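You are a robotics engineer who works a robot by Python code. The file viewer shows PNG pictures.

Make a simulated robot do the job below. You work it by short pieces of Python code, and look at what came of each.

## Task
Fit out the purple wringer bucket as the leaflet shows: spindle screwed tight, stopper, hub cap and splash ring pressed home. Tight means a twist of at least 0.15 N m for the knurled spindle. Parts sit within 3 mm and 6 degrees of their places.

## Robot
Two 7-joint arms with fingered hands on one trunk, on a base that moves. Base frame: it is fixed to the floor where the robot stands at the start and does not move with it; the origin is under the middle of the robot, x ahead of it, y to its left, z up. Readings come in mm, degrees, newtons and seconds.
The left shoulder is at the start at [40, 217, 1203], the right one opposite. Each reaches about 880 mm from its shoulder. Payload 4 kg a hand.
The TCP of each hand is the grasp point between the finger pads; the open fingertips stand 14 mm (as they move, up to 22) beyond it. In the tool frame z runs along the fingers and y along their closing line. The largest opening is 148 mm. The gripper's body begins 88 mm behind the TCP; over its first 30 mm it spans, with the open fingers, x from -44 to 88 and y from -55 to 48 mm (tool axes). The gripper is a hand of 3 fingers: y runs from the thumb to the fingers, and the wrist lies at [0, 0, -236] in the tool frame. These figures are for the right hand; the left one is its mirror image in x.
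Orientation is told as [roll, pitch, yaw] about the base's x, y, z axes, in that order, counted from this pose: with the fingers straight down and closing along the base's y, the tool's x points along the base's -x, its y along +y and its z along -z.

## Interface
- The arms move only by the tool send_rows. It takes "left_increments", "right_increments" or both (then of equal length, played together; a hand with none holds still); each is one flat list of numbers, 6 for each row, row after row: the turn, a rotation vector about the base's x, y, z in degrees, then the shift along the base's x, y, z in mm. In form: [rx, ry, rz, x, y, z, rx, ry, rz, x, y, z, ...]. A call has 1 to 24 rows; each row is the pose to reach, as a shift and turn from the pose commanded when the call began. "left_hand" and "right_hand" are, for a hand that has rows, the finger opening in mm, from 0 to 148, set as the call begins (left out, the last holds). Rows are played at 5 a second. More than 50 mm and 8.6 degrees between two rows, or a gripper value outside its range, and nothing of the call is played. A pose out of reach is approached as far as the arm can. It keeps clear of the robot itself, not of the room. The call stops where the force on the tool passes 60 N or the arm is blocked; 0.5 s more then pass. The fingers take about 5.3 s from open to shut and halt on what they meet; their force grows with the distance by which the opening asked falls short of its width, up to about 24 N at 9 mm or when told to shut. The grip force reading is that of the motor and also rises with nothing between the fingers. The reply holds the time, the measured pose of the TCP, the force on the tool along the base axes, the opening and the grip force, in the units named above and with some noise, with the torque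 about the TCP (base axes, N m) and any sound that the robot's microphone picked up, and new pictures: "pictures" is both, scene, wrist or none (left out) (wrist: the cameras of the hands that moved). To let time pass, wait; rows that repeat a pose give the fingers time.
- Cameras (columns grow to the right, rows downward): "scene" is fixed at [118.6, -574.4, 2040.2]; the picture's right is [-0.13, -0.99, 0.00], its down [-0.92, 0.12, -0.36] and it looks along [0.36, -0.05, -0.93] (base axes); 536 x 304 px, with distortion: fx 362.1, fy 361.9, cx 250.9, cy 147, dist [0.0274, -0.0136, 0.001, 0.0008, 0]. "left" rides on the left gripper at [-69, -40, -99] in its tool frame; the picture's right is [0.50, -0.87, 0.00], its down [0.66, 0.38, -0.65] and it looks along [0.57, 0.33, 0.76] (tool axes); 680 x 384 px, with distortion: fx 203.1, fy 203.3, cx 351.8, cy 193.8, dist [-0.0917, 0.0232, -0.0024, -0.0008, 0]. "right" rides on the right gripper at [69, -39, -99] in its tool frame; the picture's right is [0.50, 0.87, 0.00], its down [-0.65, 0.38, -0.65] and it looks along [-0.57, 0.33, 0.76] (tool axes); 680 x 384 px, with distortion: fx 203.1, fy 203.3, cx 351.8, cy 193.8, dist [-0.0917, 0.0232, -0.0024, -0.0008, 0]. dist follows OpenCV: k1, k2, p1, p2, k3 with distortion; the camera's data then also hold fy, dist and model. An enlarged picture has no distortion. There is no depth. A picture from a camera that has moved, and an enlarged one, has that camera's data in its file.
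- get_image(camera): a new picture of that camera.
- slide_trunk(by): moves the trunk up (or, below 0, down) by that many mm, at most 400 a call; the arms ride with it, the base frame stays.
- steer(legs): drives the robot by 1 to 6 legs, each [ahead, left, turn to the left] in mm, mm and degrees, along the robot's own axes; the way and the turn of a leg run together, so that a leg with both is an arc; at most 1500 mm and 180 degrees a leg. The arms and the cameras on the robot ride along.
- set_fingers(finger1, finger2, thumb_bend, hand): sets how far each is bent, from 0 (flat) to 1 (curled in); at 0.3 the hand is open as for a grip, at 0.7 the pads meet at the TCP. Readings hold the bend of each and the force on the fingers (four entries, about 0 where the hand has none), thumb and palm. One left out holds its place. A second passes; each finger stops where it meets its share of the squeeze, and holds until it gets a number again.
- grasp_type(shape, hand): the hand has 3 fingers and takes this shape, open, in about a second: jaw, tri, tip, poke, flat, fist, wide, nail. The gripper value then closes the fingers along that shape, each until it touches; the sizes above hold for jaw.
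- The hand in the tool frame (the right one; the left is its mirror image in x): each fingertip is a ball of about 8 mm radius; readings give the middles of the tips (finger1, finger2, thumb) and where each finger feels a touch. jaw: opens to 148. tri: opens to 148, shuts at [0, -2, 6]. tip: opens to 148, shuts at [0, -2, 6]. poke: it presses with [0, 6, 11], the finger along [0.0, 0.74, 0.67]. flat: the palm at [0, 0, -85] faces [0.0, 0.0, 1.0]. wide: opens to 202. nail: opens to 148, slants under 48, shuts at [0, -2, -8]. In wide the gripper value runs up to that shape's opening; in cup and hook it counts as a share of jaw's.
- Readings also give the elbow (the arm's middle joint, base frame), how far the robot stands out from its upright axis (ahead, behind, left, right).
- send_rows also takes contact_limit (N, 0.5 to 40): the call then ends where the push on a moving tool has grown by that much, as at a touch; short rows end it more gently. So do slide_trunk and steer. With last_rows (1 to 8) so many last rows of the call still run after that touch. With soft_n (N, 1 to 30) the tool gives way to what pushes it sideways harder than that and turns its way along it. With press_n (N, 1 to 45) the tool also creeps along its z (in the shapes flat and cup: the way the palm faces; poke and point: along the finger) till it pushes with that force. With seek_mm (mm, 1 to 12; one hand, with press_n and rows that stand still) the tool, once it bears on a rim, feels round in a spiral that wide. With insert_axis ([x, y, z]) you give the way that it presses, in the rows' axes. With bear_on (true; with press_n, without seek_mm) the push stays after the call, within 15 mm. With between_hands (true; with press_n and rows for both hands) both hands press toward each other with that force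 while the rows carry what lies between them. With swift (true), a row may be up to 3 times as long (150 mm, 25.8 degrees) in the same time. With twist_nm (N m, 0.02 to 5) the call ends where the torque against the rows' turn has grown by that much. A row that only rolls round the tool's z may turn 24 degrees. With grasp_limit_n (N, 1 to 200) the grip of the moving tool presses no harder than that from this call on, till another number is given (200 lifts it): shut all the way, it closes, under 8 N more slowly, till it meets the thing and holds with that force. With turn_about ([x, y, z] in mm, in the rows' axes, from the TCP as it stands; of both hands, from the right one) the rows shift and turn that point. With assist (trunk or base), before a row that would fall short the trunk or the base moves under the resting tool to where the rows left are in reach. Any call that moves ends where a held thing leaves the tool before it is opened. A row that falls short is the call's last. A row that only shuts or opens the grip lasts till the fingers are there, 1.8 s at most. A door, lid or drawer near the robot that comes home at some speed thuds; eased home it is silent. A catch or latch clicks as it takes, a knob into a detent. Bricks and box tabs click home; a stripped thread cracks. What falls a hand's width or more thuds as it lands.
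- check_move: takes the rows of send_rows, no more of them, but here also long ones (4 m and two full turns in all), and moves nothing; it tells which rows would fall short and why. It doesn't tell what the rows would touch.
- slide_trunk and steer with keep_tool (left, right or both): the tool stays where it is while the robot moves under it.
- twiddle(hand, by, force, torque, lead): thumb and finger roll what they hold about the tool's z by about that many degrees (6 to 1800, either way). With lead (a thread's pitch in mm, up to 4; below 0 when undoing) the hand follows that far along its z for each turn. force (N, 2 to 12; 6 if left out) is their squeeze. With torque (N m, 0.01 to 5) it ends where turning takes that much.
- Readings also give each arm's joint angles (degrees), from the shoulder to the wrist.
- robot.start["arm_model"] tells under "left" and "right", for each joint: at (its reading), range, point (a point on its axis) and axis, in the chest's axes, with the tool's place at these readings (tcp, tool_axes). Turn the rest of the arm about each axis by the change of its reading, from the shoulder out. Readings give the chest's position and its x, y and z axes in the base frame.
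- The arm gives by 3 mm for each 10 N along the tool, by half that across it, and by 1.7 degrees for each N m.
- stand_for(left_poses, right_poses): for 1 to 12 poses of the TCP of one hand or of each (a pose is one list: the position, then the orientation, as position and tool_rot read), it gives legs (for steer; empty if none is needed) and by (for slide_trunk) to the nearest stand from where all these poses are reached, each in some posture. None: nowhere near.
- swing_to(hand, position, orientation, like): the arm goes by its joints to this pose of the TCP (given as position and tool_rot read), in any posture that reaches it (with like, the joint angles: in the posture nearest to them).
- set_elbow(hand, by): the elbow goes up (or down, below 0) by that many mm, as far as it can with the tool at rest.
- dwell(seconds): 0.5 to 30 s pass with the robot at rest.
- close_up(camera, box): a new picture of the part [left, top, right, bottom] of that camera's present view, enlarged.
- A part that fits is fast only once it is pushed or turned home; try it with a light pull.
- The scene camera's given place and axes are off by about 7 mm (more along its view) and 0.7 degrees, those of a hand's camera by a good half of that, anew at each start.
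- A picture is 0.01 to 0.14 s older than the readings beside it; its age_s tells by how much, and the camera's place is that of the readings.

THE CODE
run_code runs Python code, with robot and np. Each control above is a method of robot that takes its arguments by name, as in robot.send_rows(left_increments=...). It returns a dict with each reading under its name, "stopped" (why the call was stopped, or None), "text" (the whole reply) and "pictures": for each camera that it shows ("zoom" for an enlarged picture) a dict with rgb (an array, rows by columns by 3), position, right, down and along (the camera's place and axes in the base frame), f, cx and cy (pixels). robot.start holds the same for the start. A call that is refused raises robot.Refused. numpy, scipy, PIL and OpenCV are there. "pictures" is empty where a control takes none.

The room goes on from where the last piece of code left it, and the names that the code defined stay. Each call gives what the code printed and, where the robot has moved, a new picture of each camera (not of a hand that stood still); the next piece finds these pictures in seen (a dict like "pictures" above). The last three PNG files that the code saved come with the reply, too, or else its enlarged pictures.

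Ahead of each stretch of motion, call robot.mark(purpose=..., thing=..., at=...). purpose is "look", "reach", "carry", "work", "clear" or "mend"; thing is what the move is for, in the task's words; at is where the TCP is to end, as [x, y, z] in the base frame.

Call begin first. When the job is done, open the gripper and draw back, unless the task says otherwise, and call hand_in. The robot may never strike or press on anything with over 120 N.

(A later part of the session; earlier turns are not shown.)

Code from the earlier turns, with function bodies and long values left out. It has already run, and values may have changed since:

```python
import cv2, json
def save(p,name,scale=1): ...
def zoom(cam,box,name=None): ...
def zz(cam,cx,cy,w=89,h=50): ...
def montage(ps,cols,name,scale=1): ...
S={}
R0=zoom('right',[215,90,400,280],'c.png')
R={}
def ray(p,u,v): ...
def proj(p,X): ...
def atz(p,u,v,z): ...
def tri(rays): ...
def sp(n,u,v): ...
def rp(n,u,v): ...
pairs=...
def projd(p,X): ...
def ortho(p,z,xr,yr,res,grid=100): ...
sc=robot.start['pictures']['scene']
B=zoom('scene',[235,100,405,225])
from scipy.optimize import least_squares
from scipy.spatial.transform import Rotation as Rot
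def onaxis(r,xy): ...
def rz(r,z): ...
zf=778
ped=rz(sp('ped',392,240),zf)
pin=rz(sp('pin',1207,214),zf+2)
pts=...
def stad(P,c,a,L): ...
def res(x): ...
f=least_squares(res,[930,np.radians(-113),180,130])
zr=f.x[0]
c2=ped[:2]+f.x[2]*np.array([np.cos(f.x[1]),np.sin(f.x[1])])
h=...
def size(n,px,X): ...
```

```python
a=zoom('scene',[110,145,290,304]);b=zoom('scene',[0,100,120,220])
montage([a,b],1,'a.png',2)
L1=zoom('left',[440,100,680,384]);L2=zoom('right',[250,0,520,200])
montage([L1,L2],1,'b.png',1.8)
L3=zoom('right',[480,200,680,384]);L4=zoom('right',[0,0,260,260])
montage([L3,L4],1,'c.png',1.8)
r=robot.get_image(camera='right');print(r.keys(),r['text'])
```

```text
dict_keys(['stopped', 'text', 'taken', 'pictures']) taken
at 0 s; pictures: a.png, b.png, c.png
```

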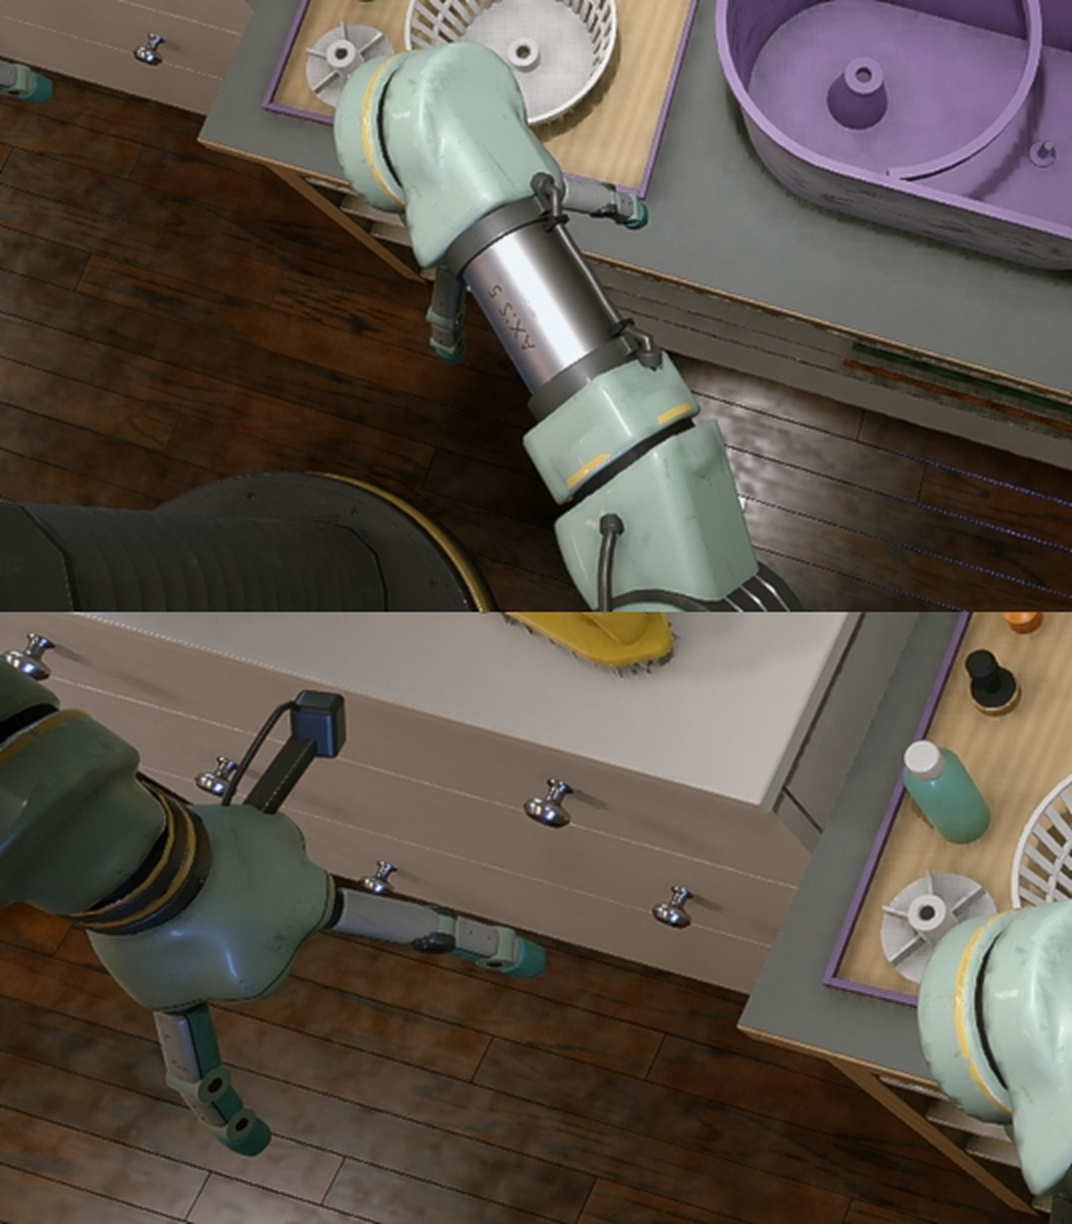

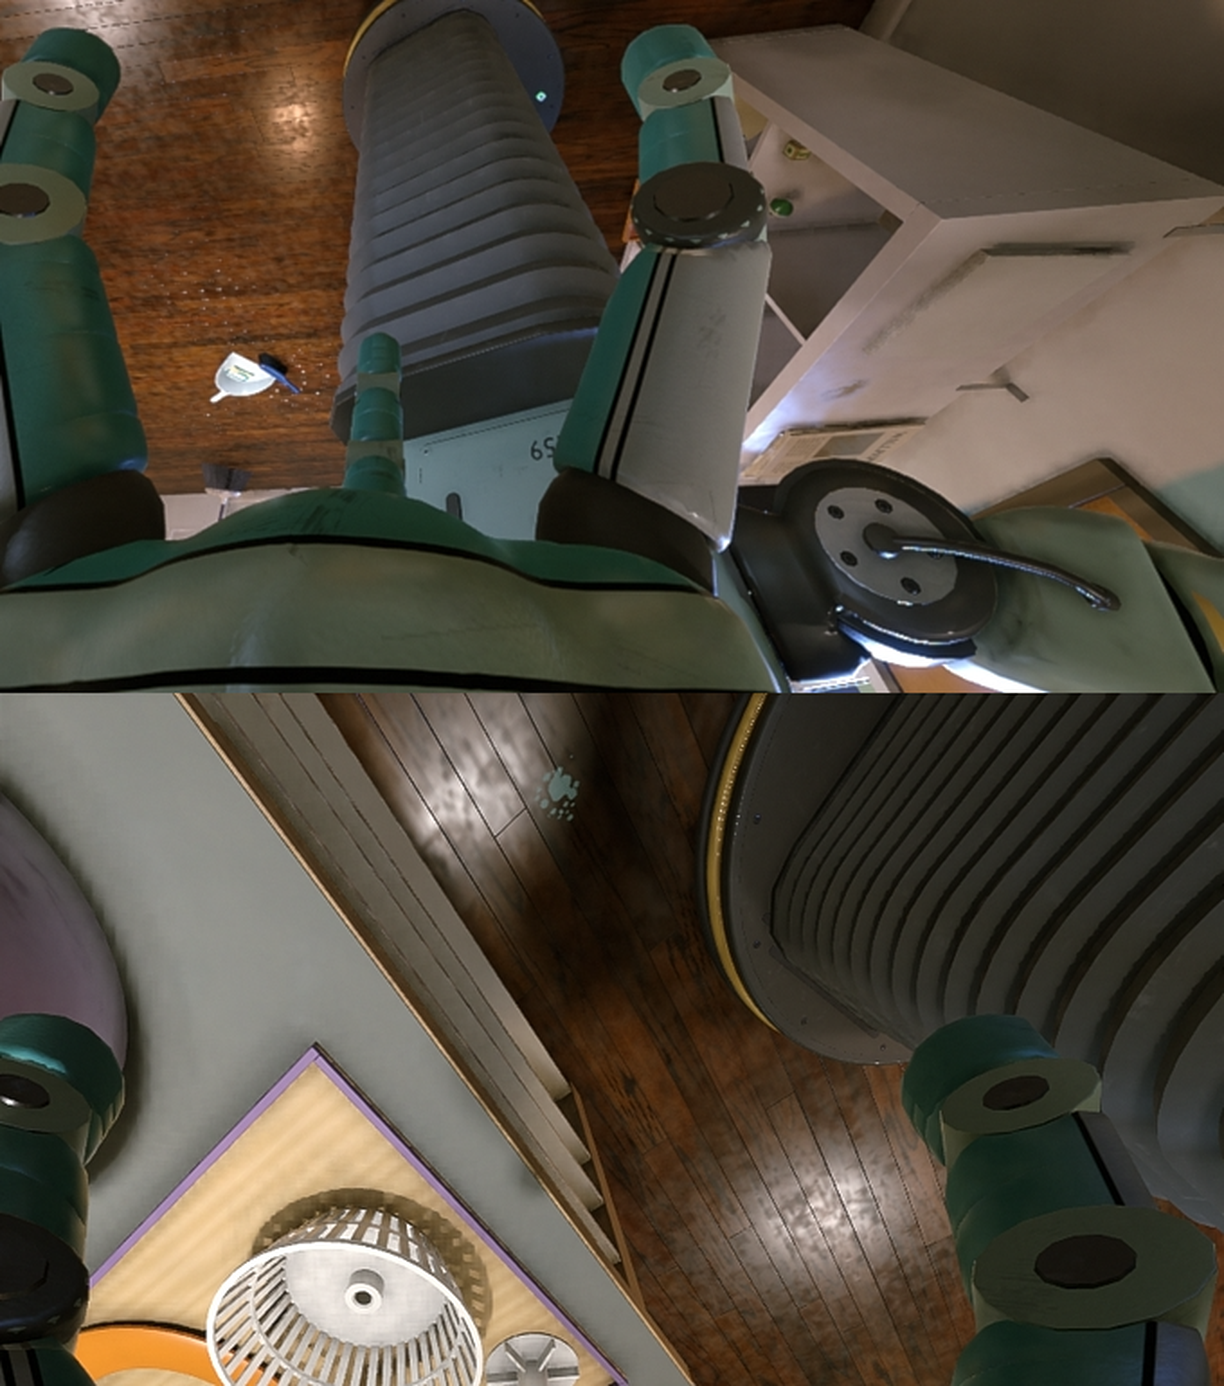

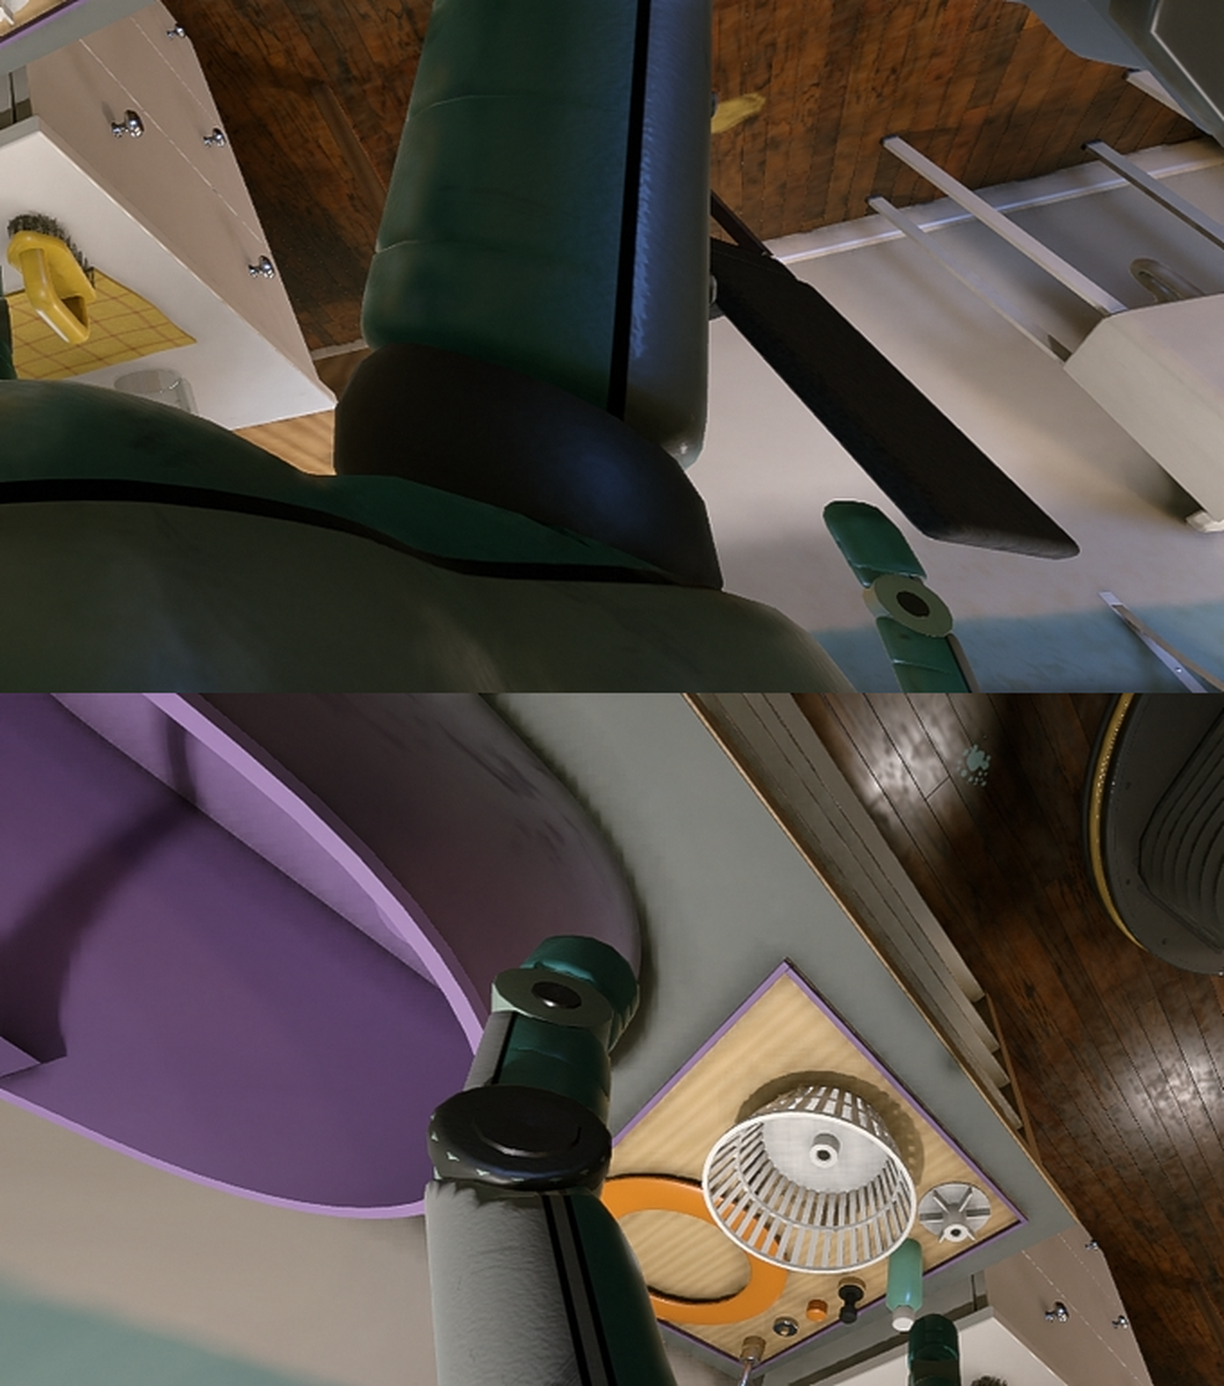

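```python
P0=robot.start['pictures']
def orthom(p,z,xr,yr,res,grid=200):
    im=ortho(p,z,xr,yr,res,grid)
    return im
a=ortho(P0['left'],0,(-1400,1000),(-1600,900),3,200);b=ortho(P0['right'],0,(-1400,1000),(-1600,900),3,200)
montage([a,b],2,'a.png')
phi=np.radians(-23.7);N=np.array([np.cos(phi),np.sin(phi),0]);T=np.array([-np.sin(phi),np.cos(phi),0])
def uv(X): return np.array([np.dot(X[:2],N[:2]),np.dot(X[:2],T[:2])])
for nm,X in [('cab foot',atz(L2,620/1.8,(1268-693)/1.8,0)),('cab top',atz(L2,180/1.8,2,772)),('cab top',atz(L2,685/1.8,(1380-693)/1.8,772)),('shelf foot',atz(L1,845/1.8,27/1.8,0)),('shelf foot',atz(L1,700/1.8,43/1.8,0))]:
    print(nm,X,uv(X))
Bz=zoom('scene',[0,100,120,220])
X,e=tri([ray(Bz,762/2,(803-612)/2),ray(R0,965/2,578/2)]);print('dresser',X,e,uv(X))
for z in [700,800,900,1000]: print(z,atz(L1,942/1.8,219/1.8,z),uv(atz(L1,942/1.8,219/1.8,z)))
# rim check from the right camera
for z in [960,975,990]:
    P=np.array([atz(L4,u/1.8,(v-693)/1.8,z)[:2] for u,v in [(200,695),(400,878),(485,1020),(360,1219),(150,1170),(5,1108)]])
    print(z,stad(P,ped[:2],f.x[1],f.x[2]))
```

```text
cab foot [792.15 142.13   0.  ] [668.22 448.54]
cab top [ 299.94 -645.84  772.  ] [ 534.23 -470.81]
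cab top [ 526.21 -127.    772.  ] [532.88  95.22]
shelf foot [-446.06 -997.78    0.  ] [   -7.39 -1092.92]
shelf foot [-295.33 -650.96    0.  ] [  -8.77 -714.77]
dresser [ 685.02 -152.52  812.81] [6.703443629107066, 6.703443629106839] [688.55 135.69]
700 [-372.19 -681.64  700.  ] [ -66.82 -773.75]
800 [-219.07 -584.64  800.  ] [  34.4  -623.39]
900 [ -65.96 -487.64  900.  ] [ 135.61 -473.03]
1000 [  87.16 -390.64 1000.  ] [ 236.83 -322.66]
960 [110.99 107.73 102.46 179.74 215.55 220.25]
975 [122.48 120.7  114.49 158.83 185.73 190.16]
990 [133.97 133.76 126.98 139.86 156.06 160.08]
at 0 s; pictures: a.png
```

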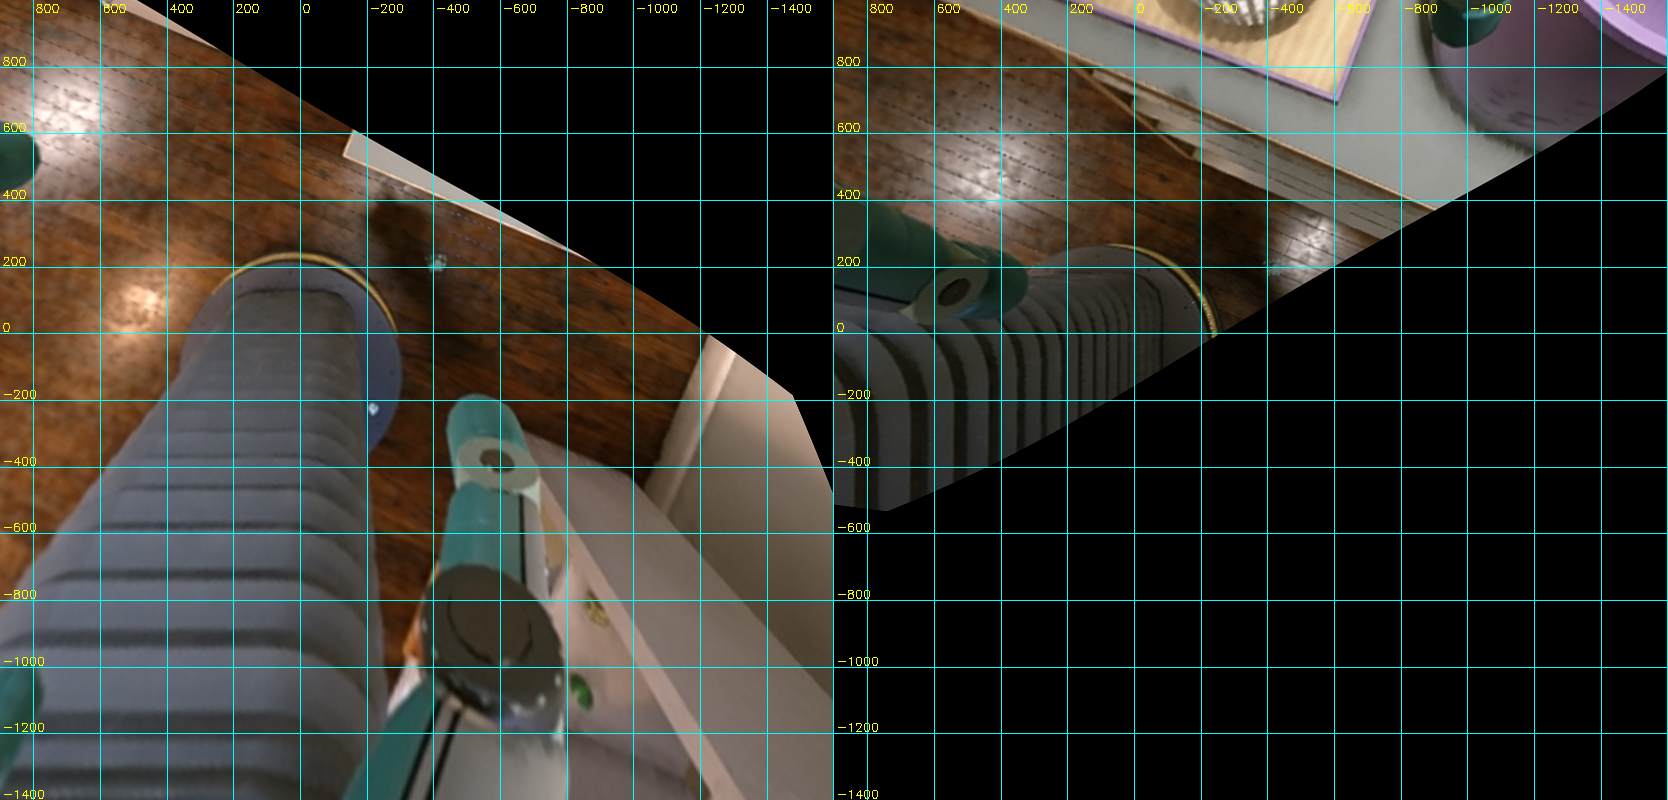

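```python
R00=np.diag([-1.,1,-1])
def Rtool(rpy): return Rot.from_euler('xyz',rpy,degrees=True).as_matrix()@R00
def rpyof(Rm): return Rot.from_matrix(Rm@R00.T).as_euler('xyz',degrees=True)
def rayd(p,u,v):
    if 'dist' not in p: return ray(p,u,v)
    K=np.array([[p['f'],0,p['cx']],[0,p['fy'],p['cy']],[0,0,1]])
    x,y=cv2.undistortPointsIter(np.array([[[u,v]]],float),K,np.array(p['dist']),None,None,(3,100,1e-9))[0,0]
    d=p['along']+p['right']*x+p['down']*y
    return np.array(p['position'],float),d/np.linalg.norm(d)
st=robot.start
pL=np.array(st['left_position']);RL=Rtool(st['left_tool_rot'])
def finger_pt(pic,u,v,ang,off,pos,Rm):
    o,d=rayd(pic,u,v);o=Rm.T@(o-pos);d=Rm.T@d
    e=np.array([np.cos(ang),np.sin(ang),0]);n=np.array([-e[1],e[0],0])
    if n@o<0:n=-n
    X=o+d*(off-n@o)/(n@d);return X@e,X[2]
for u,v in [(484,183),(478,131)]: print('thumb',finger_pt(P0['left'],u,v,-np.pi/2,10,pL,RL))
for u,v in [(192,182),(206,133)]: print('f1',finger_pt(P0['left'],u,v,np.radians(150),10,pL,RL))
print('base',finger_pt(P0['left'],215,335,np.radians(150),0,pL,RL))
im=cv2.resize(Bz['rgb'],None,fx=3,fy=3,interpolation=cv2.INTER_CUBIC)
def circ(c,r,Rm=np.eye(3),n=72):
    a=np.linspace(0,2*np.pi,n,endpoint=False)
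    return np.asarray(c)+r*(np.outer(np.cos(a),Rm[:,0])+np.outer(np.sin(a),Rm[:,1]))
def draw(im,p,X,s,col=(255,0,0),closed=True):
    q=((proj(p,X)+.5)*s-.5)*16
    cv2.polylines(im,[q.round().astype(np.int32)],closed,col,1,cv2.LINE_AA,4)
for z,r,col in [(6,82,(255,0,0)),(-88,48,(255,0,0)),(-120,48,(255,255,0)),(-145,33,(0,255,0)),(-181,40,(0,255,255)),(-236,55,(255,0,255))]:
    draw(im,Bz,circ(pL+RL@[0,0,z],r,RL),3,col)
draw(im,Bz,circ(pL+RL@[-69,-40,-99],3,RL),3)
save(im,'a.png')
```

```text
thumb (np.float64(58.06256954083835), np.float64(-45.40072583537493))
thumb (np.float64(69.96914621908735), np.float64(-15.320723562977093))
f1 (np.float64(65.57726596002344), np.float64(-49.96715354112862))
f1 (np.float64(75.00666853139073), np.float64(-23.451049048666803))
base (np.float64(40.95845092397789), np.float64(-86.4508779498751))
at 0 s; pictures: a.png
```

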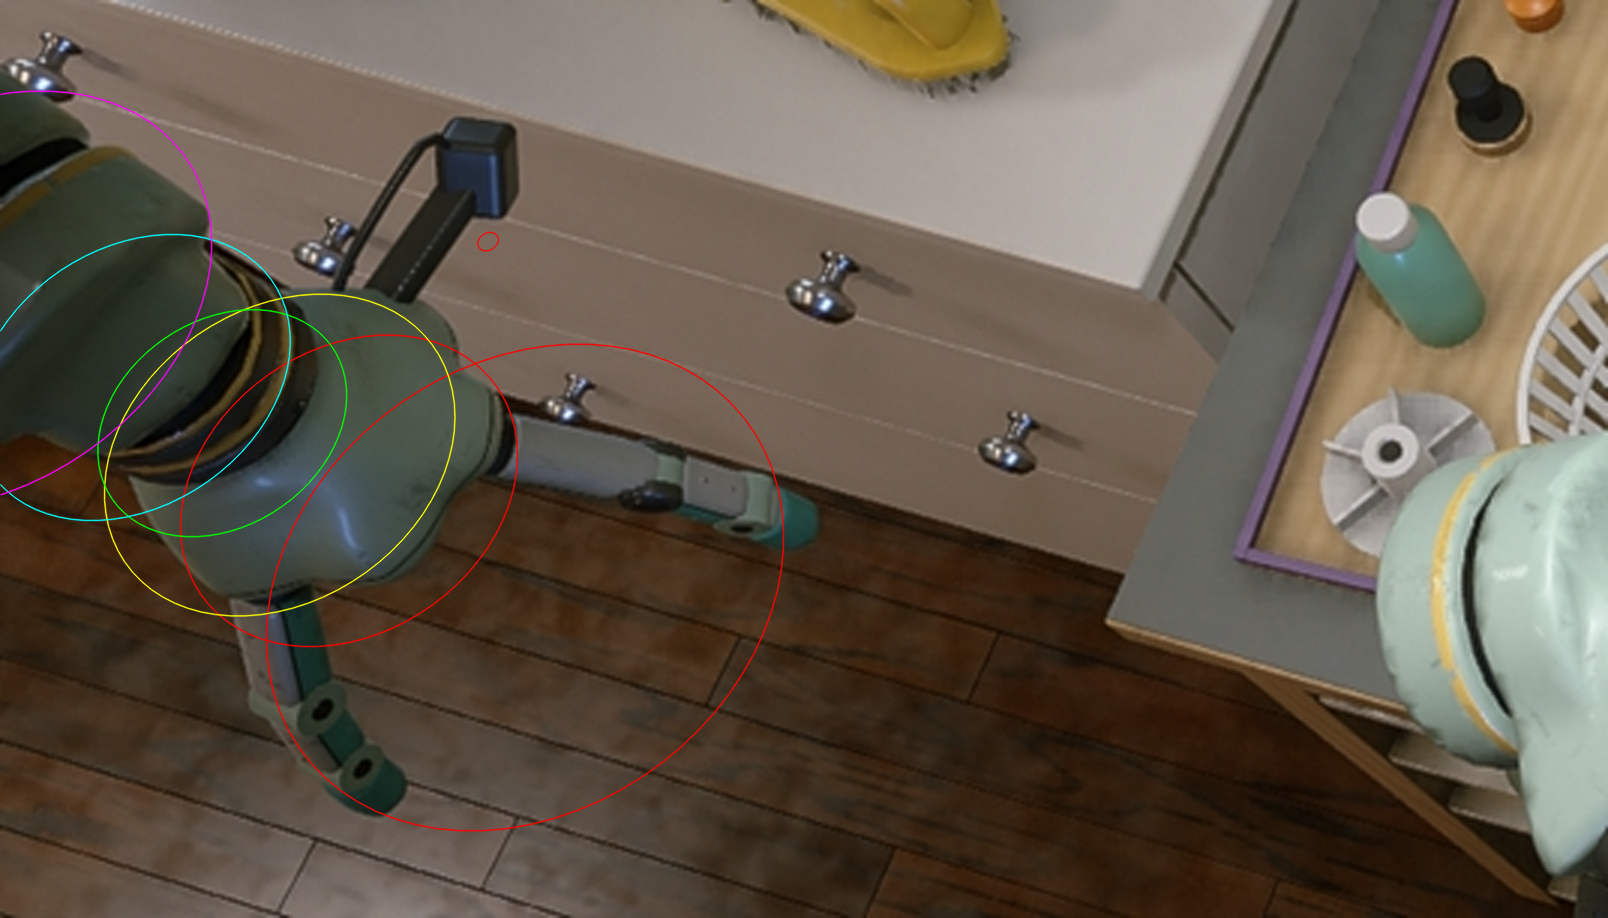

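```python
def Rq(q): return Rot.from_rotvec([-q[5],q[4],0],degrees=True).as_matrix()@Rot.from_euler('z',q[3],degrees=True).as_matrix()@R00
def W(u,v,z): return u*N+v*T+np.array([0,0,z])
PH=np.degrees(phi)
def Q(u,v,z,yaw_t,tilt=0,tdir=0):
    a=np.radians(tdir+PH);return np.array([*W(u,v,z),yaw_t+PH,tilt*np.cos(a),tilt*np.sin(a)])
def test_stand(uc,vc,th,qs):
    h=PH-th;Rb=Rot.from_euler('z',h,degrees=True).as_matrix();c=W(uc,vc,0)
    rows=[]
    for q in qs:
        p=Rb.T@(q[:3]-c);Rm=Rb.T@Rq(q)
        rows+=list(Rot.from_matrix(Rm@RL.T).as_rotvec(degrees=True))+list(p-pL)
    return robot.check_move(left_increments=[float(x) for x in rows])
A=[Q(560,-500,1150,0),Q(640,-250,1080,60),Q(643,-9,950,120,7,-150),Q(643,-9,815,120,7,-150),Q(643,-9,1000,120,7,-150),Q(720,-330,1080,150,7,-120),Q(748,-670,1080,180,7,-90),Q(748,-658,815,180,7,-90),Q(748,-670,1060,180,7,-90),Q(780,-330,1060,160,12,0),Q(832,20,950,145,18,55),Q(832,20,825,145,18,55)]
Bq=[Q(560,-500,1150,0),Q(800,-250,1080,90),Q(1040,30,950,170),Q(1040,30,805,180),Q(1030,20,1000,180),Q(850,-300,1080,180),Q(751,-481,1060,160),Q(751,-481,860,160)]
for th,vc in [(50,-340),(60,-320),(60,-240),(50,-200),(60,-180)]:
    print(th,vc,'A',test_stand(250,vc,th,A)['text']);print('   B',test_stand(250,vc,th,Bq)['text'])
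def pose_list(q): return [float(x) for x in list(q[:3])+list(rpyof(Rq(q)))]
print(robot.stand_for(left_poses=[pose_list(q) for q in [A[3],A[7],A[-1],Bq[3],Bq[-1],Q(705,-730,825,145,18,55)]])['text'])
```

```text
50 -340 A left hand would fall short: row 2, 3, 4, 5, 6, 7, 8, 9, 10, 11, 12 (row 2: joint 4 at its end (1 is at the shoulder); short by 154.0 mm and 34.0 degrees; another posture of the arm reaches the last pose; with assist the robot looks for a place from which the rows are in reach)
left fingertips at the last pose, as now bent (base frame): [[40.0, 621.0, 832.0], [177.0, 658.0, 832.0], [78.0, 752.0, 794.0]]
   B left hand would fall short: row 3, 4, 5, 6, 7, 8 (row 3: joint 7 at its end (1 is at the shoulder); short by 150.0 mm and 107.0 degrees; another posture of the arm reaches the last pose; with assist the robot looks for a place from which the rows are in reach)
left fingertips at the last pose, as now bent (base frame): [[389.0, 224.0, 854.0], [511.0, 295.0, 854.0], [388.0, 366.0, 854.0]]
60 -320 A left hand would fall short: row 2, 3, 4, 5, 6 (row 2: joint 4 at its end (1 is at the shoulder); short by 185.0 mm and 40.0 degrees; another posture of the arm reaches the last pose; with assist the robot looks for a place from which the rows are in reach)
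left fingertips at the last pose, as now bent (base frame): [[-51.0, 609.0, 832.0], [78.0, 669.0, 832.0], [-36.0, 745.0, 794.0]]
   B left hand would fall short: row 3, 4, 5, 6, 7, 8 (row 3: joint 7 at its end (1 is at the shoulder); short by 150.0 mm and 107.0 degrees; another posture of the arm reaches the last pose; with assist the robot looks for a place from which the rows are in reach)
left fingertips at the last pose, as now bent (base frame): [[361.0, 278.0, 854.0], [470.0, 369.0, 854.0], [336.0, 418.0, 854.0]]
60 -240 A left hand would fall short: row 2, 3, 4, 5, 6 (row 2: joint 4 at its end (1 is at the shoulder); short by 95.0 mm and 21.0 degrees; another posture of the arm reaches the last pose; with assist the robot looks for a place from which the rows are in reach)
left fingertips at the last pose, as now bent (base frame): [[18.0, 569.0, 832.0], [147.0, 629.0, 832.0], [33.0, 705.0, 794.0]]
   B left hand would fall short: row 3, 4, 5, 6, 7, 8 (row 3: joint 7 at its end (1 is at the shoulder); short by 136.0 mm and 96.0 degrees; another posture of the arm reaches the last pose; with assist the robot looks for a place from which the rows are in reach)
left fingertips at the last pose, as now bent (base frame): [[431.0, 238.0, 854.0], [539.0, 329.0, 854.0], [406.0, 378.0, 854.0]]
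50 -200 A left hand would fall short: row 3, 4, 5, 6, 7, 8, 9, 10, 11, 12 (row 3: joint 4 at its end (1 is at the shoulder); short by 262.0 mm and 58.0 degrees; another posture of the arm reaches the last pose; with assist the robot looks for a place from which the rows are in reach)
left fingertips at the last pose, as now bent (base frame): [[147.0, 531.0, 832.0], [284.0, 568.0, 832.0], [185.0, 662.0, 794.0]]
   B left hand would fall short: row 3, 4, 5, 6, 7, 8 (row 3: joint 7 at its end (1 is at the shoulder); short by 138.0 mm and 98.0 degrees; another posture of the arm reaches the last pose; with assist the robot looks for a place from which the rows are in reach)
left fingertips at the last pose, as now bent (base frame): [[496.0, 134.0, 854.0], [619.0, 205.0, 854.0], [496.0, 276.0, 854.0]]
60 -180 A left hand would fall short: row 2, 3, 4, 5, 6, 7, 8, 9, 10, 11, 12 (row 2: joint 4 at its end (1 is at the shoulder); short by 21.0 mm and 4.0 degrees; another posture of the arm reaches the last pose; with assist the robot looks for a place from which the rows are in reach)
left fingertips at the last pose, as now bent (base frame): [[70.0, 539.0, 832.0], [199.0, 599.0, 832.0], [85.0, 675.0, 794.0]]
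   B left hand would fall short: row 3, 4, 5, 6, 7, 8 (row 3: joint 7 at its end (1 is at the shoulder); short by 127.0 mm and 90.0 degrees; another posture of the arm reaches the last pose; with assist the robot looks for a place from which the rows are in reach)
left fingertips at the last pose, as now bent (base frame): [[483.0, 208.0, 854.0], [591.0, 299.0, 854.0], [458.0, 348.0, 854.0]]
legs: None
by: None
at 0 s; pictures: scene
```

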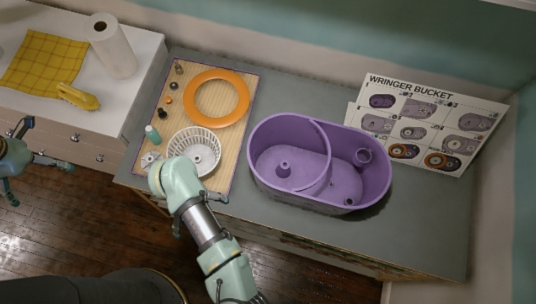

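```python
AM=robot.start['arm_model']
def fk(side,q):
    m=AM[side];Rm=np.eye(3);t=np.zeros(3);pts=[];axs=[]
    for i in range(7):
        p=np.array(m['point'][i]);a=np.array(m['axis'][i]);a=a/np.linalg.norm(a)
        pts.append(Rm@p+t);axs.append(Rm@a)
        Ri=Rot.from_rotvec(a*np.radians(q[i]-m['at'][i])).as_matrix()
        t=t+Rm@(p-Ri@p);Rm=Rm@Ri
    return Rm@np.array(m['tcp'])+t,Rm@np.array(m['tool_axes']).T,np.array(pts),np.array(axs)
def ik(side,p,Rm,q0,w=0.02):
    lo,hi=np.array(AM[side]['range']).T
    def r(q):
        a,b,_,_=fk(side,q)
        return np.r_[a-p,3*Rot.from_matrix(b@Rm.T).as_rotvec(degrees=True),w*(q-q0)]
    s=least_squares(r,np.clip(q0,lo+.01,hi-.01),bounds=(lo,hi))
    return s.x,np.linalg.norm(s.fun[:6])
q=np.array(AM['left']['at'])
for e in [2,10,20,30,40,60,90,120,130,144]:
    qq=q.copy();qq[3]=e;_,_,pp,_=fk('left',qq);print(e,np.linalg.norm(pp[5]-pp[1]).round())
def sim(side,uc,vc,th,qs,q0=None,zc=1201,qstart=None):
    h=PH-th;Rb=Rot.from_euler('z',h,degrees=True).as_matrix();c=W(uc,vc,zc)
    j=np.array(AM[side]['at']) if q0 is None else q0
    prev=np.array([*(c+Rb@np.array(AM[side]['tcp'])),h,0,0]) if qstart is None else qstart
    for q in qs:
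        for s in np.linspace(0,1,7)[1:]:
            qi=prev+(q-prev)*s
            j,e=ik(side,Rb.T@(qi[:3]-c),Rb.T@Rq(qi),j)
        prev=q;pp=fk(side,j)[2];el=c+Rb@pp[3]
        print(uv(q).round(),round(q[2]),round(q[3]-PH),j.round(),round(e,1),'elb',uv(el).round(),el[2].round())
    return j
sim('left',250,-320,60,A)
```

```text
2 644.0
10 646.0
20 644.0
30 637.0
40 626.0
60 589.0
90 501.0
120 381.0
130 336.0
144 269.0
[ 560. -500.] 1150 0 [116.  44. -80. 130. -99. 122.  19.] 0.0 elb [ 785. -345.] 1329.0
[ 640. -250.] 1080 60 [ 73. 110. -44. 144. -98. 126.  26.] 35.6 elb [713.  17.] 1252.0
[643.  -9.] 950 120 [  24.  147. -119.  144. -160.   12.  129.] 0.2 elb [583. -14.] 1461.0
[643.  -9.] 815 120 [  60.  135. -139.  135. -164.   38.  113.] 0.0 elb [584.  88.] 1303.0
[643.  -9.] 1000 120 [  -2.  147. -120.  143.  -87.  -23.   75.] 0.1 elb [ 646. -124.] 1493.0
[ 720. -330.] 1080 150 [ -66.  147. -104.  144.  -60. -137.  172.] 154.0 elb [ 783. -356.] 1327.0
[ 748. -670.] 1080 180 [ -66.  147.   67.   76. -104.  112.  151.] 5.0 elb [ 759. -411.] 1322.0
[ 748. -658.] 815 180 [-66. 147.  23.  96. -68.  36. 172.] 76.2 elb [ 770. -403.] 1304.0
[ 748. -670.] 1060 180 [ -66.  147.   63.   77. -100.  106.  154.] 5.7 elb [ 760. -411.] 1320.0
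[ 780. -330.] 1060 160 [ -44.   87.   64.  118. -124.  141.  106.] 0.0 elb [782. -71.] 1197.0
[832.  20.] 950 145 [ -66.   47.   91.   83. -154.  150.    5.] 0.0 elb [602.  82.] 1108.0
[832.  20.] 825 145 [ -49.   42.   77.   76. -160.  137.    6.] 0.0 elb [597.  51.] 1030.0
at 0 s; pictures: none, as the robot has not moved
```

```python
A=[Q(650,-600,1150,-20),Q(830,-330,1080,40),Q(760,-90,1030,90),Q(643,-9,950,120,7,-150),Q(643,-9,815,120,7,-150),Q(643,-9,980,120,7,-150),Q(780,-130,1050,135,7,-135),Q(850,-380,1080,150,7,-120),Q(748,-670,1080,180,7,-90),Q(748,-658,815,180,7,-90),Q(748,-670,1060,180,7,-90),Q(880,-330,1060,160,12,0),Q(832,20,950,145,18,55),Q(832,20,825,145,18,55)]
Bq=[Q(650,-520,1150,-20),Q(900,-280,1080,50),Q(1040,30,950,150),Q(1040,30,805,180),Q(1030,20,1000,180),Q(920,-300,1080,180),Q(751,-481,1060,160),Q(751,-481,860,160)]
for uc,th,vc in [(220,50,-420),(200,60,-400),(250,50,-400),(250,60,-320),(250,60,-240),(250,50,-200),(250,60,-180)]:
    print(uc,th,vc,'A',test_stand(uc,vc,th,A)['text'].split('\n')[0]);print('   B',test_stand(uc,vc,th,Bq)['text'].split('\n')[0])
sim('left',220,-420,50,A)
```

```text
220 50 -420 A left hand would fall short: row 4, 5, 6, 7, 8, 9, 10, 11, 12, 13, 14 (row 4: joint 2, 5 at its end (1 is at the shoulder); short by 43.0 mm and 8.0 degrees; another posture of the arm reaches the last pose; with assist the robot looks for a place from which the rows are in reach)
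   B left hand would fall short: row 3, 4, 5, 6, 7, 8 (row 3: joint 7 at its end (1 is at the shoulder); short by 198.0 mm and 141.0 degrees; another posture of the arm reaches the last pose; with assist the robot looks for a place from which the rows are in reach)
200 60 -400 A left hand would fall short: row 4, 5, 6, 7, 8, 9, 10, 11, 12 (row 4: joint 2, 7 at its end (1 is at the shoulder); short by 86.0 mm and 169.0 degrees; another posture of the arm reaches the last pose; with assist the robot looks for a place from which the rows are in reach)
   B left hand would fall short: row 3, 4, 5, 6, 7, 8 (row 3: joint 7 at its end (1 is at the shoulder); short by 202.0 mm and 143.0 degrees; another posture of the arm reaches the last pose; with assist the robot looks for a place from which the rows are in reach)
250 50 -400 A left hand would fall short: row 4, 5, 6, 7, 8, 9, 10, 11, 12, 13, 14 (row 4: joint 2, 5 at its end (1 is at the shoulder); short by 61.0 mm and 12.0 degrees; another posture of the arm reaches the last pose; with assist the robot looks for a place from which the rows are in reach)
   B left hand would fall short: row 3, 4, 5, 6, 7, 8 (row 3: joint 7 at its end (1 is at the shoulder); short by 187.0 mm and 134.0 degrees; another posture of the arm reaches the last pose; with assist the robot looks for a place from which the rows are in reach)
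250 60 -320 A left hand would fall short: row 4, 5, 6, 7, 8, 9, 10, 11, 12, 13 (row 4: joint 2, 7 at its end (1 is at the shoulder); short by 81.0 mm and 160.0 degrees; another posture of the arm reaches the last pose; with assist the robot looks for a place from which the rows are in reach)
   B left hand would fall short: row 3, 4, 5, 6, 7, 8 (row 3: joint 7 at its end (1 is at the shoulder); short by 176.0 mm and 125.0 degrees; another posture of the arm reaches the last pose; with assist the robot looks for a place from which the rows are in reach)
250 60 -240 A left hand would fall short: row 4, 5, 6, 7, 8, 9, 10, 11, 12, 13, 14 (row 4: joint 4 at its end (1 is at the shoulder); short by 77.0 mm and 152.0 degrees; another posture of the arm reaches the last pose; with assist the robot looks for a place from which the rows are in reach)
   B left hand would fall short: row 3, 4, 5, 6, 7, 8 (row 3: joint 7 at its end (1 is at the shoulder); short by 163.0 mm and 116.0 degrees; another posture of the arm reaches the last pose; with assist the robot looks for a place from which the rows are in reach)
250 50 -200 A left hand would fall short: row 4, 5, 6, 7, 8, 9, 10, 11, 12, 13, 14 (row 4: joint 4 at its end (1 is at the shoulder); short by 103.0 mm and 20.0 degrees; another posture of the arm reaches the last pose; with assist the robot looks for a place from which the rows are in reach)
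   B left hand would fall short: row 3, 4, 5, 6, 7, 8 (row 3: joint 3, 7 at its end (1 is at the shoulder); short by 160.0 mm and 114.0 degrees; another posture of the arm reaches the last pose; with assist the robot looks for a place from which the rows are in reach)
250 60 -180 A left hand would fall short: row 4, 5, 6, 7, 8, 9, 10, 11, 12, 13, 14 (row 4: joint 4 at its end (1 is at the shoulder); short by 92.0 mm and 184.0 degrees; another posture of the arm reaches the last pose; with assist the robot looks for a place from which the rows are in reach)
   B left hand would fall short: row 3, 4, 5, 6, 7, 8 (row 3: joint 7 at its end (1 is at the shoulder); short by 154.0 mm and 110.0 degrees; another posture of the arm reaches the last pose; with assist the robot looks for a place from which the rows are in reach)
[ 650. -600.] 1150 -20 [ 120.   45.  -95.  111. -106.  120.  -34.] 0.0 elb [ 749. -343.] 1338.0
[ 830. -330.] 1080 40 [ 129.   89. -108.  107. -139.  143.  -36.] 0.0 elb [712. -97.] 1216.0
[760. -90.] 1030 90 [ 111.  125.  -82.  112. -164.  161.  -36.] 0.0 elb [542.  30.] 1139.0
[643.  -9.] 950 120 [ 111.  147.  -88.  123. -164.  149.   -8.] 25.9 elb [409.  45.] 1097.0
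[643.  -9.] 815 120 [  72.  138. -127.  120. -126.   45.   60.] 0.0 elb [455.  52.] 1263.0
[643.  -9.] 980 120 [  23.  147. -105.  127.  -56.   17.   22.] 0.1 elb [504. -69.] 1465.0
[ 780. -130.] 1050 135 [  6. 146. -67. 118. -52.  39.  49.] 0.0 elb [ 571. -146.] 1490.0
[ 850. -380.] 1080 150 [-20. 147. -19. 104. -55.  59.  90.] 0.0 elb [ 652. -270.] 1475.0
[ 748. -670.] 1080 180 [ -65.  147.   67.   82. -104.  112.  147.] 0.0 elb [ 736. -420.] 1327.0
[ 748. -658.] 815 180 [-66. 147.  24. 100. -77.  36. 172.] 70.6 elb [ 746. -412.] 1304.0
[ 748. -670.] 1060 180 [ -66.  147.   65.   83. -102.  108.  149.] 0.0 elb [ 738. -421.] 1322.0
[ 880. -330.] 1060 160 [ -38.  102.   42.   83. -118.  129.   76.] 0.0 elb [ 730. -136.] 1261.0
[832.  20.] 950 145 [ -66.   66.   84.   53. -150.  142.   -8.] 0.0 elb [608.  -1.] 1149.0
[832.  20.] 825 145 [ -40.   63.   60.   43. -149.  125.   -6.] 0.0 elb [619. -29.] 1081.0
at 0 s; pictures: scene
```

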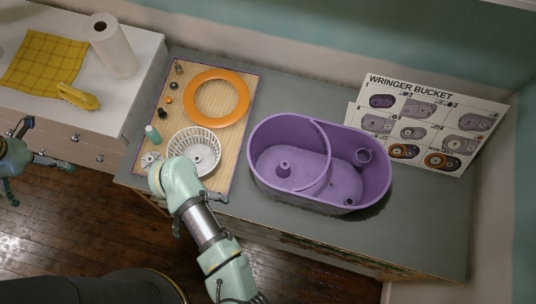

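```python
def unwrap_rv(rv,prev):
    a=np.linalg.norm(rv)
    if a<1e-6: return rv
    c=[rv,rv*(a-360)/a]
    return min(c,key=lambda x:np.linalg.norm(x-prev))
def test_stand(side,uc,vc,th,qs):
    h=PH-th;Rb=Rot.from_euler('z',h,degrees=True).as_matrix();c=W(uc,vc,0)
    p0=np.array(st[side+'_position']);R0_=Rtool(st[side+'_tool_rot'])
    rows=[];prev=np.zeros(3)
    for q in qs:
        p=Rb.T@(q[:3]-c);Rm=Rb.T@Rq(q)
        prev=unwrap_rv(Rot.from_matrix(Rm@R0_.T).as_rotvec(degrees=True),prev)
        rows+=list(prev)+list(p-p0)
    return robot.check_move(**{side+'_increments':[float(x) for x in rows]})['text'].split('\n')[0][:170]
for uc,th,vc in [(250,60,-240),(250,50,-200),(250,60,-180),(250,45,-150)]:
    print(uc,th,vc,'B',test_stand('left',uc,vc,th,Bq))
sim('left',250,-200,50,Bq)
# right hand: camera direction = yaw-150
AR=[Q(560,-150,1080,0),Q(643,-9,950,20,7,-10),Q(643,-9,815,20,7,-10),Q(643,-9,1000,20,7,-10),Q(750,-330,1080,-20,7,-50),Q(748,-670,1080,-60,7,-90),Q(748,-658,815,-60,7,-90),Q(748,-670,1060,-60,7,-90),Q(830,-330,1060,-30,12,0),Q(832,20,950,0,18,150),Q(832,20,825,0,18,150),Q(832,20,1000,0,18,150),Q(800,-350,1060,-50,18,100),Q(730,-700,1060,-95,18,55),Q(705,-730,825,-95,18,55)]
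for uc,th,vc in [(240,-24,-160),(240,-15,-120),(240,-10,-100)]:
    print(uc,th,vc,'AR',test_stand('right',uc,vc,th,AR))
sim('right',240,-160,-24,AR)
```

```text
250 60 -240 B every row is in reach
250 50 -200 B every row is in reach
250 60 -180 B every row is in reach
250 45 -150 B every row is in reach
[ 650. -520.] 1150 -20 [ 115.   23.  -97.   86. -106.  117.  -36.] 0.0 elb [ 731. -255.] 1349.0
[ 900. -280.] 1080 50 [ 115.   62. -106.   87. -120.  120.   -7.] 0.0 elb [795. -24.] 1276.0
[1040.   30.] 950 150 [ 100.   82. -107.   49. -116.  103.   45.] 0.0 elb [766.  82.] 1206.0
[1040.   30.] 805 180 [  69.   73. -105.   36.  -85.   77.   76.] 0.0 elb [781.  38.] 1145.0
[1030.   20.] 1000 180 [ 106.   84. -102.   55. -130.  116.   72.] 0.0 elb [761.  92.] 1214.0
[ 920. -300.] 1080 180 [ 106.   59.  -94.   79. -129.  126.  116.] 0.0 elb [802. -54.] 1258.0
[ 751. -481.] 1060 160 [  98.   35.  -87.   87. -126.  122.  131.] 0.0 elb [ 784. -207.] 1250.0
[ 751. -481.] 860 160 [  75.   35.  -86.   87. -134.  103.  140.] 0.0 elb [ 779. -205.] 1125.0
Traceback (most recent call last):
  File "code14", line 22, in <module>
    print(uc,th,vc,'AR',test_stand('right',uc,vc,th,AR))
                        ~~~~~~~~~~^^^^^^^^^^^^^^^^^^^^^
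  File "code14", line 15, in test_stand
    return robot.check_move(**{side+'_increments':[float(x) for x in rows]})['text'].split('\n')[0][:170]
           ~~~~~~~~~~~~~~~~^^^^^^^^^^^^^^^^^^^^^^^^^^^^^^^^^^^^^^^^^^^^^^^^^
Refused: row 15 goes too far
at 0 s; pictures: scene
```

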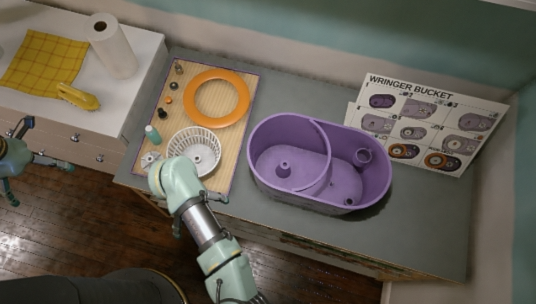

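```python
sim('right',245,-170,-23.7,AR)
# keep more views from the start pose for calibration
VIEWS=[]
for k in R: R[k]['cam']='right';R[k]['stop']=0;VIEWS.append(R[k])
for k in S: S[k]['cam']='scene';S[k]['stop']=0;VIEWS.append(S[k])
def show(r,sides=('right',)):
    print('t',r.get('clock'),'stopped:',r['stopped'])
    for s in sides:
        print(s,'pos',r[s+'_position'],'rot',r[s+'_tool_rot'],'F',r[s+'_contact_force'],'T',r[s+'_torque'])
        print('  gap',r[s+'_finger_gap'],'grip',r[s+'_gripper_force'],'ff',r[s+'_finger forces'],'tips',r[s+'_fingertips'])
        print('  j',r[s+'_joint angles'],'elbow',r[s+'_elbow'])
    ex={k:v for k,v in r.items() if k not in robot.start and k!='pictures'}
    if ex: print('  extra',ex)
robot.mark(purpose='reach',thing='rinse wheel',at=[585,-268,815])
r=robot.steer(legs=[[156,-254,0]]);print(r['text'])
```

```text
[ 560. -150.] 1080 0 [-47. 147.  65. 133. -79.  78. 172.] 24.3 elb [ 658. -414.] 1411.0
[643.  -9.] 950 20 [-66. 147.  56. 121. -90.  48. 159.] 83.5 elb [ 709. -394.] 1319.0
[643.  -9.] 815 20 [ -66.  147.   37.  124. -100.   25.  171.] 147.3 elb [ 710. -400.] 1311.0
[643.  -9.] 1000 20 [-66. 147.  64. 118. -88.  59. 155.] 70.3 elb [ 707. -393.] 1323.0
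[ 750. -330.] 1080 -20 [-44. 116.  51. 111. -96. 101. 141.] 0.0 elb [ 618. -587.] 1320.0
[ 748. -670.] 1080 -60 [ -52.   82.   81.   81. -164.  161.   87.] 0.0 elb [ 499. -691.] 1187.0
[ 748. -658.] 815 -60 [ -16.   59.   33.   80. -156.  121.  108.] 0.0 elb [ 471. -655.] 1028.0
[ 748. -670.] 1060 -60 [ -44.   80.   72.   83. -162.  157.   91.] 0.0 elb [ 496. -692.] 1173.0
[ 830. -330.] 1060 -30 [ -66.  125.   67.   83. -107.  119.  129.] 0.0 elb [ 676. -522.] 1288.0
[832.  20.] 950 0 [ -66.  147.   53.  106. -110.   51.  172.] 127.7 elb [ 709. -395.] 1318.0
[832.  20.] 825 0 [ -66.  147.   39.  106. -103.   32.  172.] 182.1 elb [ 710. -399.] 1312.0
[832.  20.] 1000 0 [ -66.  147.   60.  104. -109.   60.  166.] 114.9 elb [ 708. -393.] 1321.0
[ 800. -350.] 1060 -50 [ -53.  127.   52.  107. -118.  114.  171.] 0.0 elb [ 660. -522.] 1333.0
[ 730. -700.] 1060 -95 [  28.  104.  -30.   88. -135.  129.  153.] 0.0 elb [ 496. -684.] 1283.0
[ 705. -730.] 825 -95 [ 120.   98. -144.   84. -132.   95.  172.] 0.1 elb [ 493. -692.] 1165.0
clock: 2.5
left_position: [604.7, -336.8, 1177.4]
left_tool_rot: [0.3, 0.2, 0.1]
left_contact_force: [0.7, 0.7, -0.2]
left_torque: [0.01, -0.03, -0.02]
left_finger_gap: 147.9
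left_gripper_force: 0.2
left_shape: jaw
left_bend: [0.3, 0.3, 0.3]
left_finger forces: [0.1, 0.1, 0.1, 0.0, 0.0, 0.0]
left_fingertips: [[-70.7, 41.4, 5.2], [71.0, 41.5, 6.4], [0.6, -82.7, 5.5]]
left_joint angles: [118.7, -0.1, -91.1, 77.3, -100.9, 116.9, -50.7]
left_elbow: [518.5, -69.1, 1377.5]
right_position: [488.0, -708.2, 1128.2]
right_tool_rot: [0.3, 0.2, -0.1]
right_contact_force: [0.3, 0.2, -0.1]
right_torque: [0.03, -0.02, 0.03]
right_finger_gap: 148.0
right_gripper_force: 0.0
right_shape: jaw
right_bend: [0.3, 0.3, 0.3]
right_finger forces: [0.0, 0.1, 0.0, 0.0, 0.1, 0.0]
right_fingertips: [[70.3, 41.1, 6.5], [-71.5, 40.5, 6.1], [-0.4, -82.1, 6.2]]
right_joint angles: [2.5, 113.7, 8.6, 115.0, -98.8, 109.0, 81.3]
right_elbow: [220.2, -806.9, 1351.2]
trunk travel left (down, up): [-374.0, 132.0]
robot x, y, heading: [158.5, -252.4, 0.1]
stands out: [542.0, 276.0, 276.0, 632.0]
chest position: [161.6, -260.6, 1202.1]
chest axes: [[1.0, 0.002, -0.0044], [-0.002, 1.0, 0.0039], [0.0044, -0.0039, 1.0]]
at 3 s; pictures: scene, right, left
```

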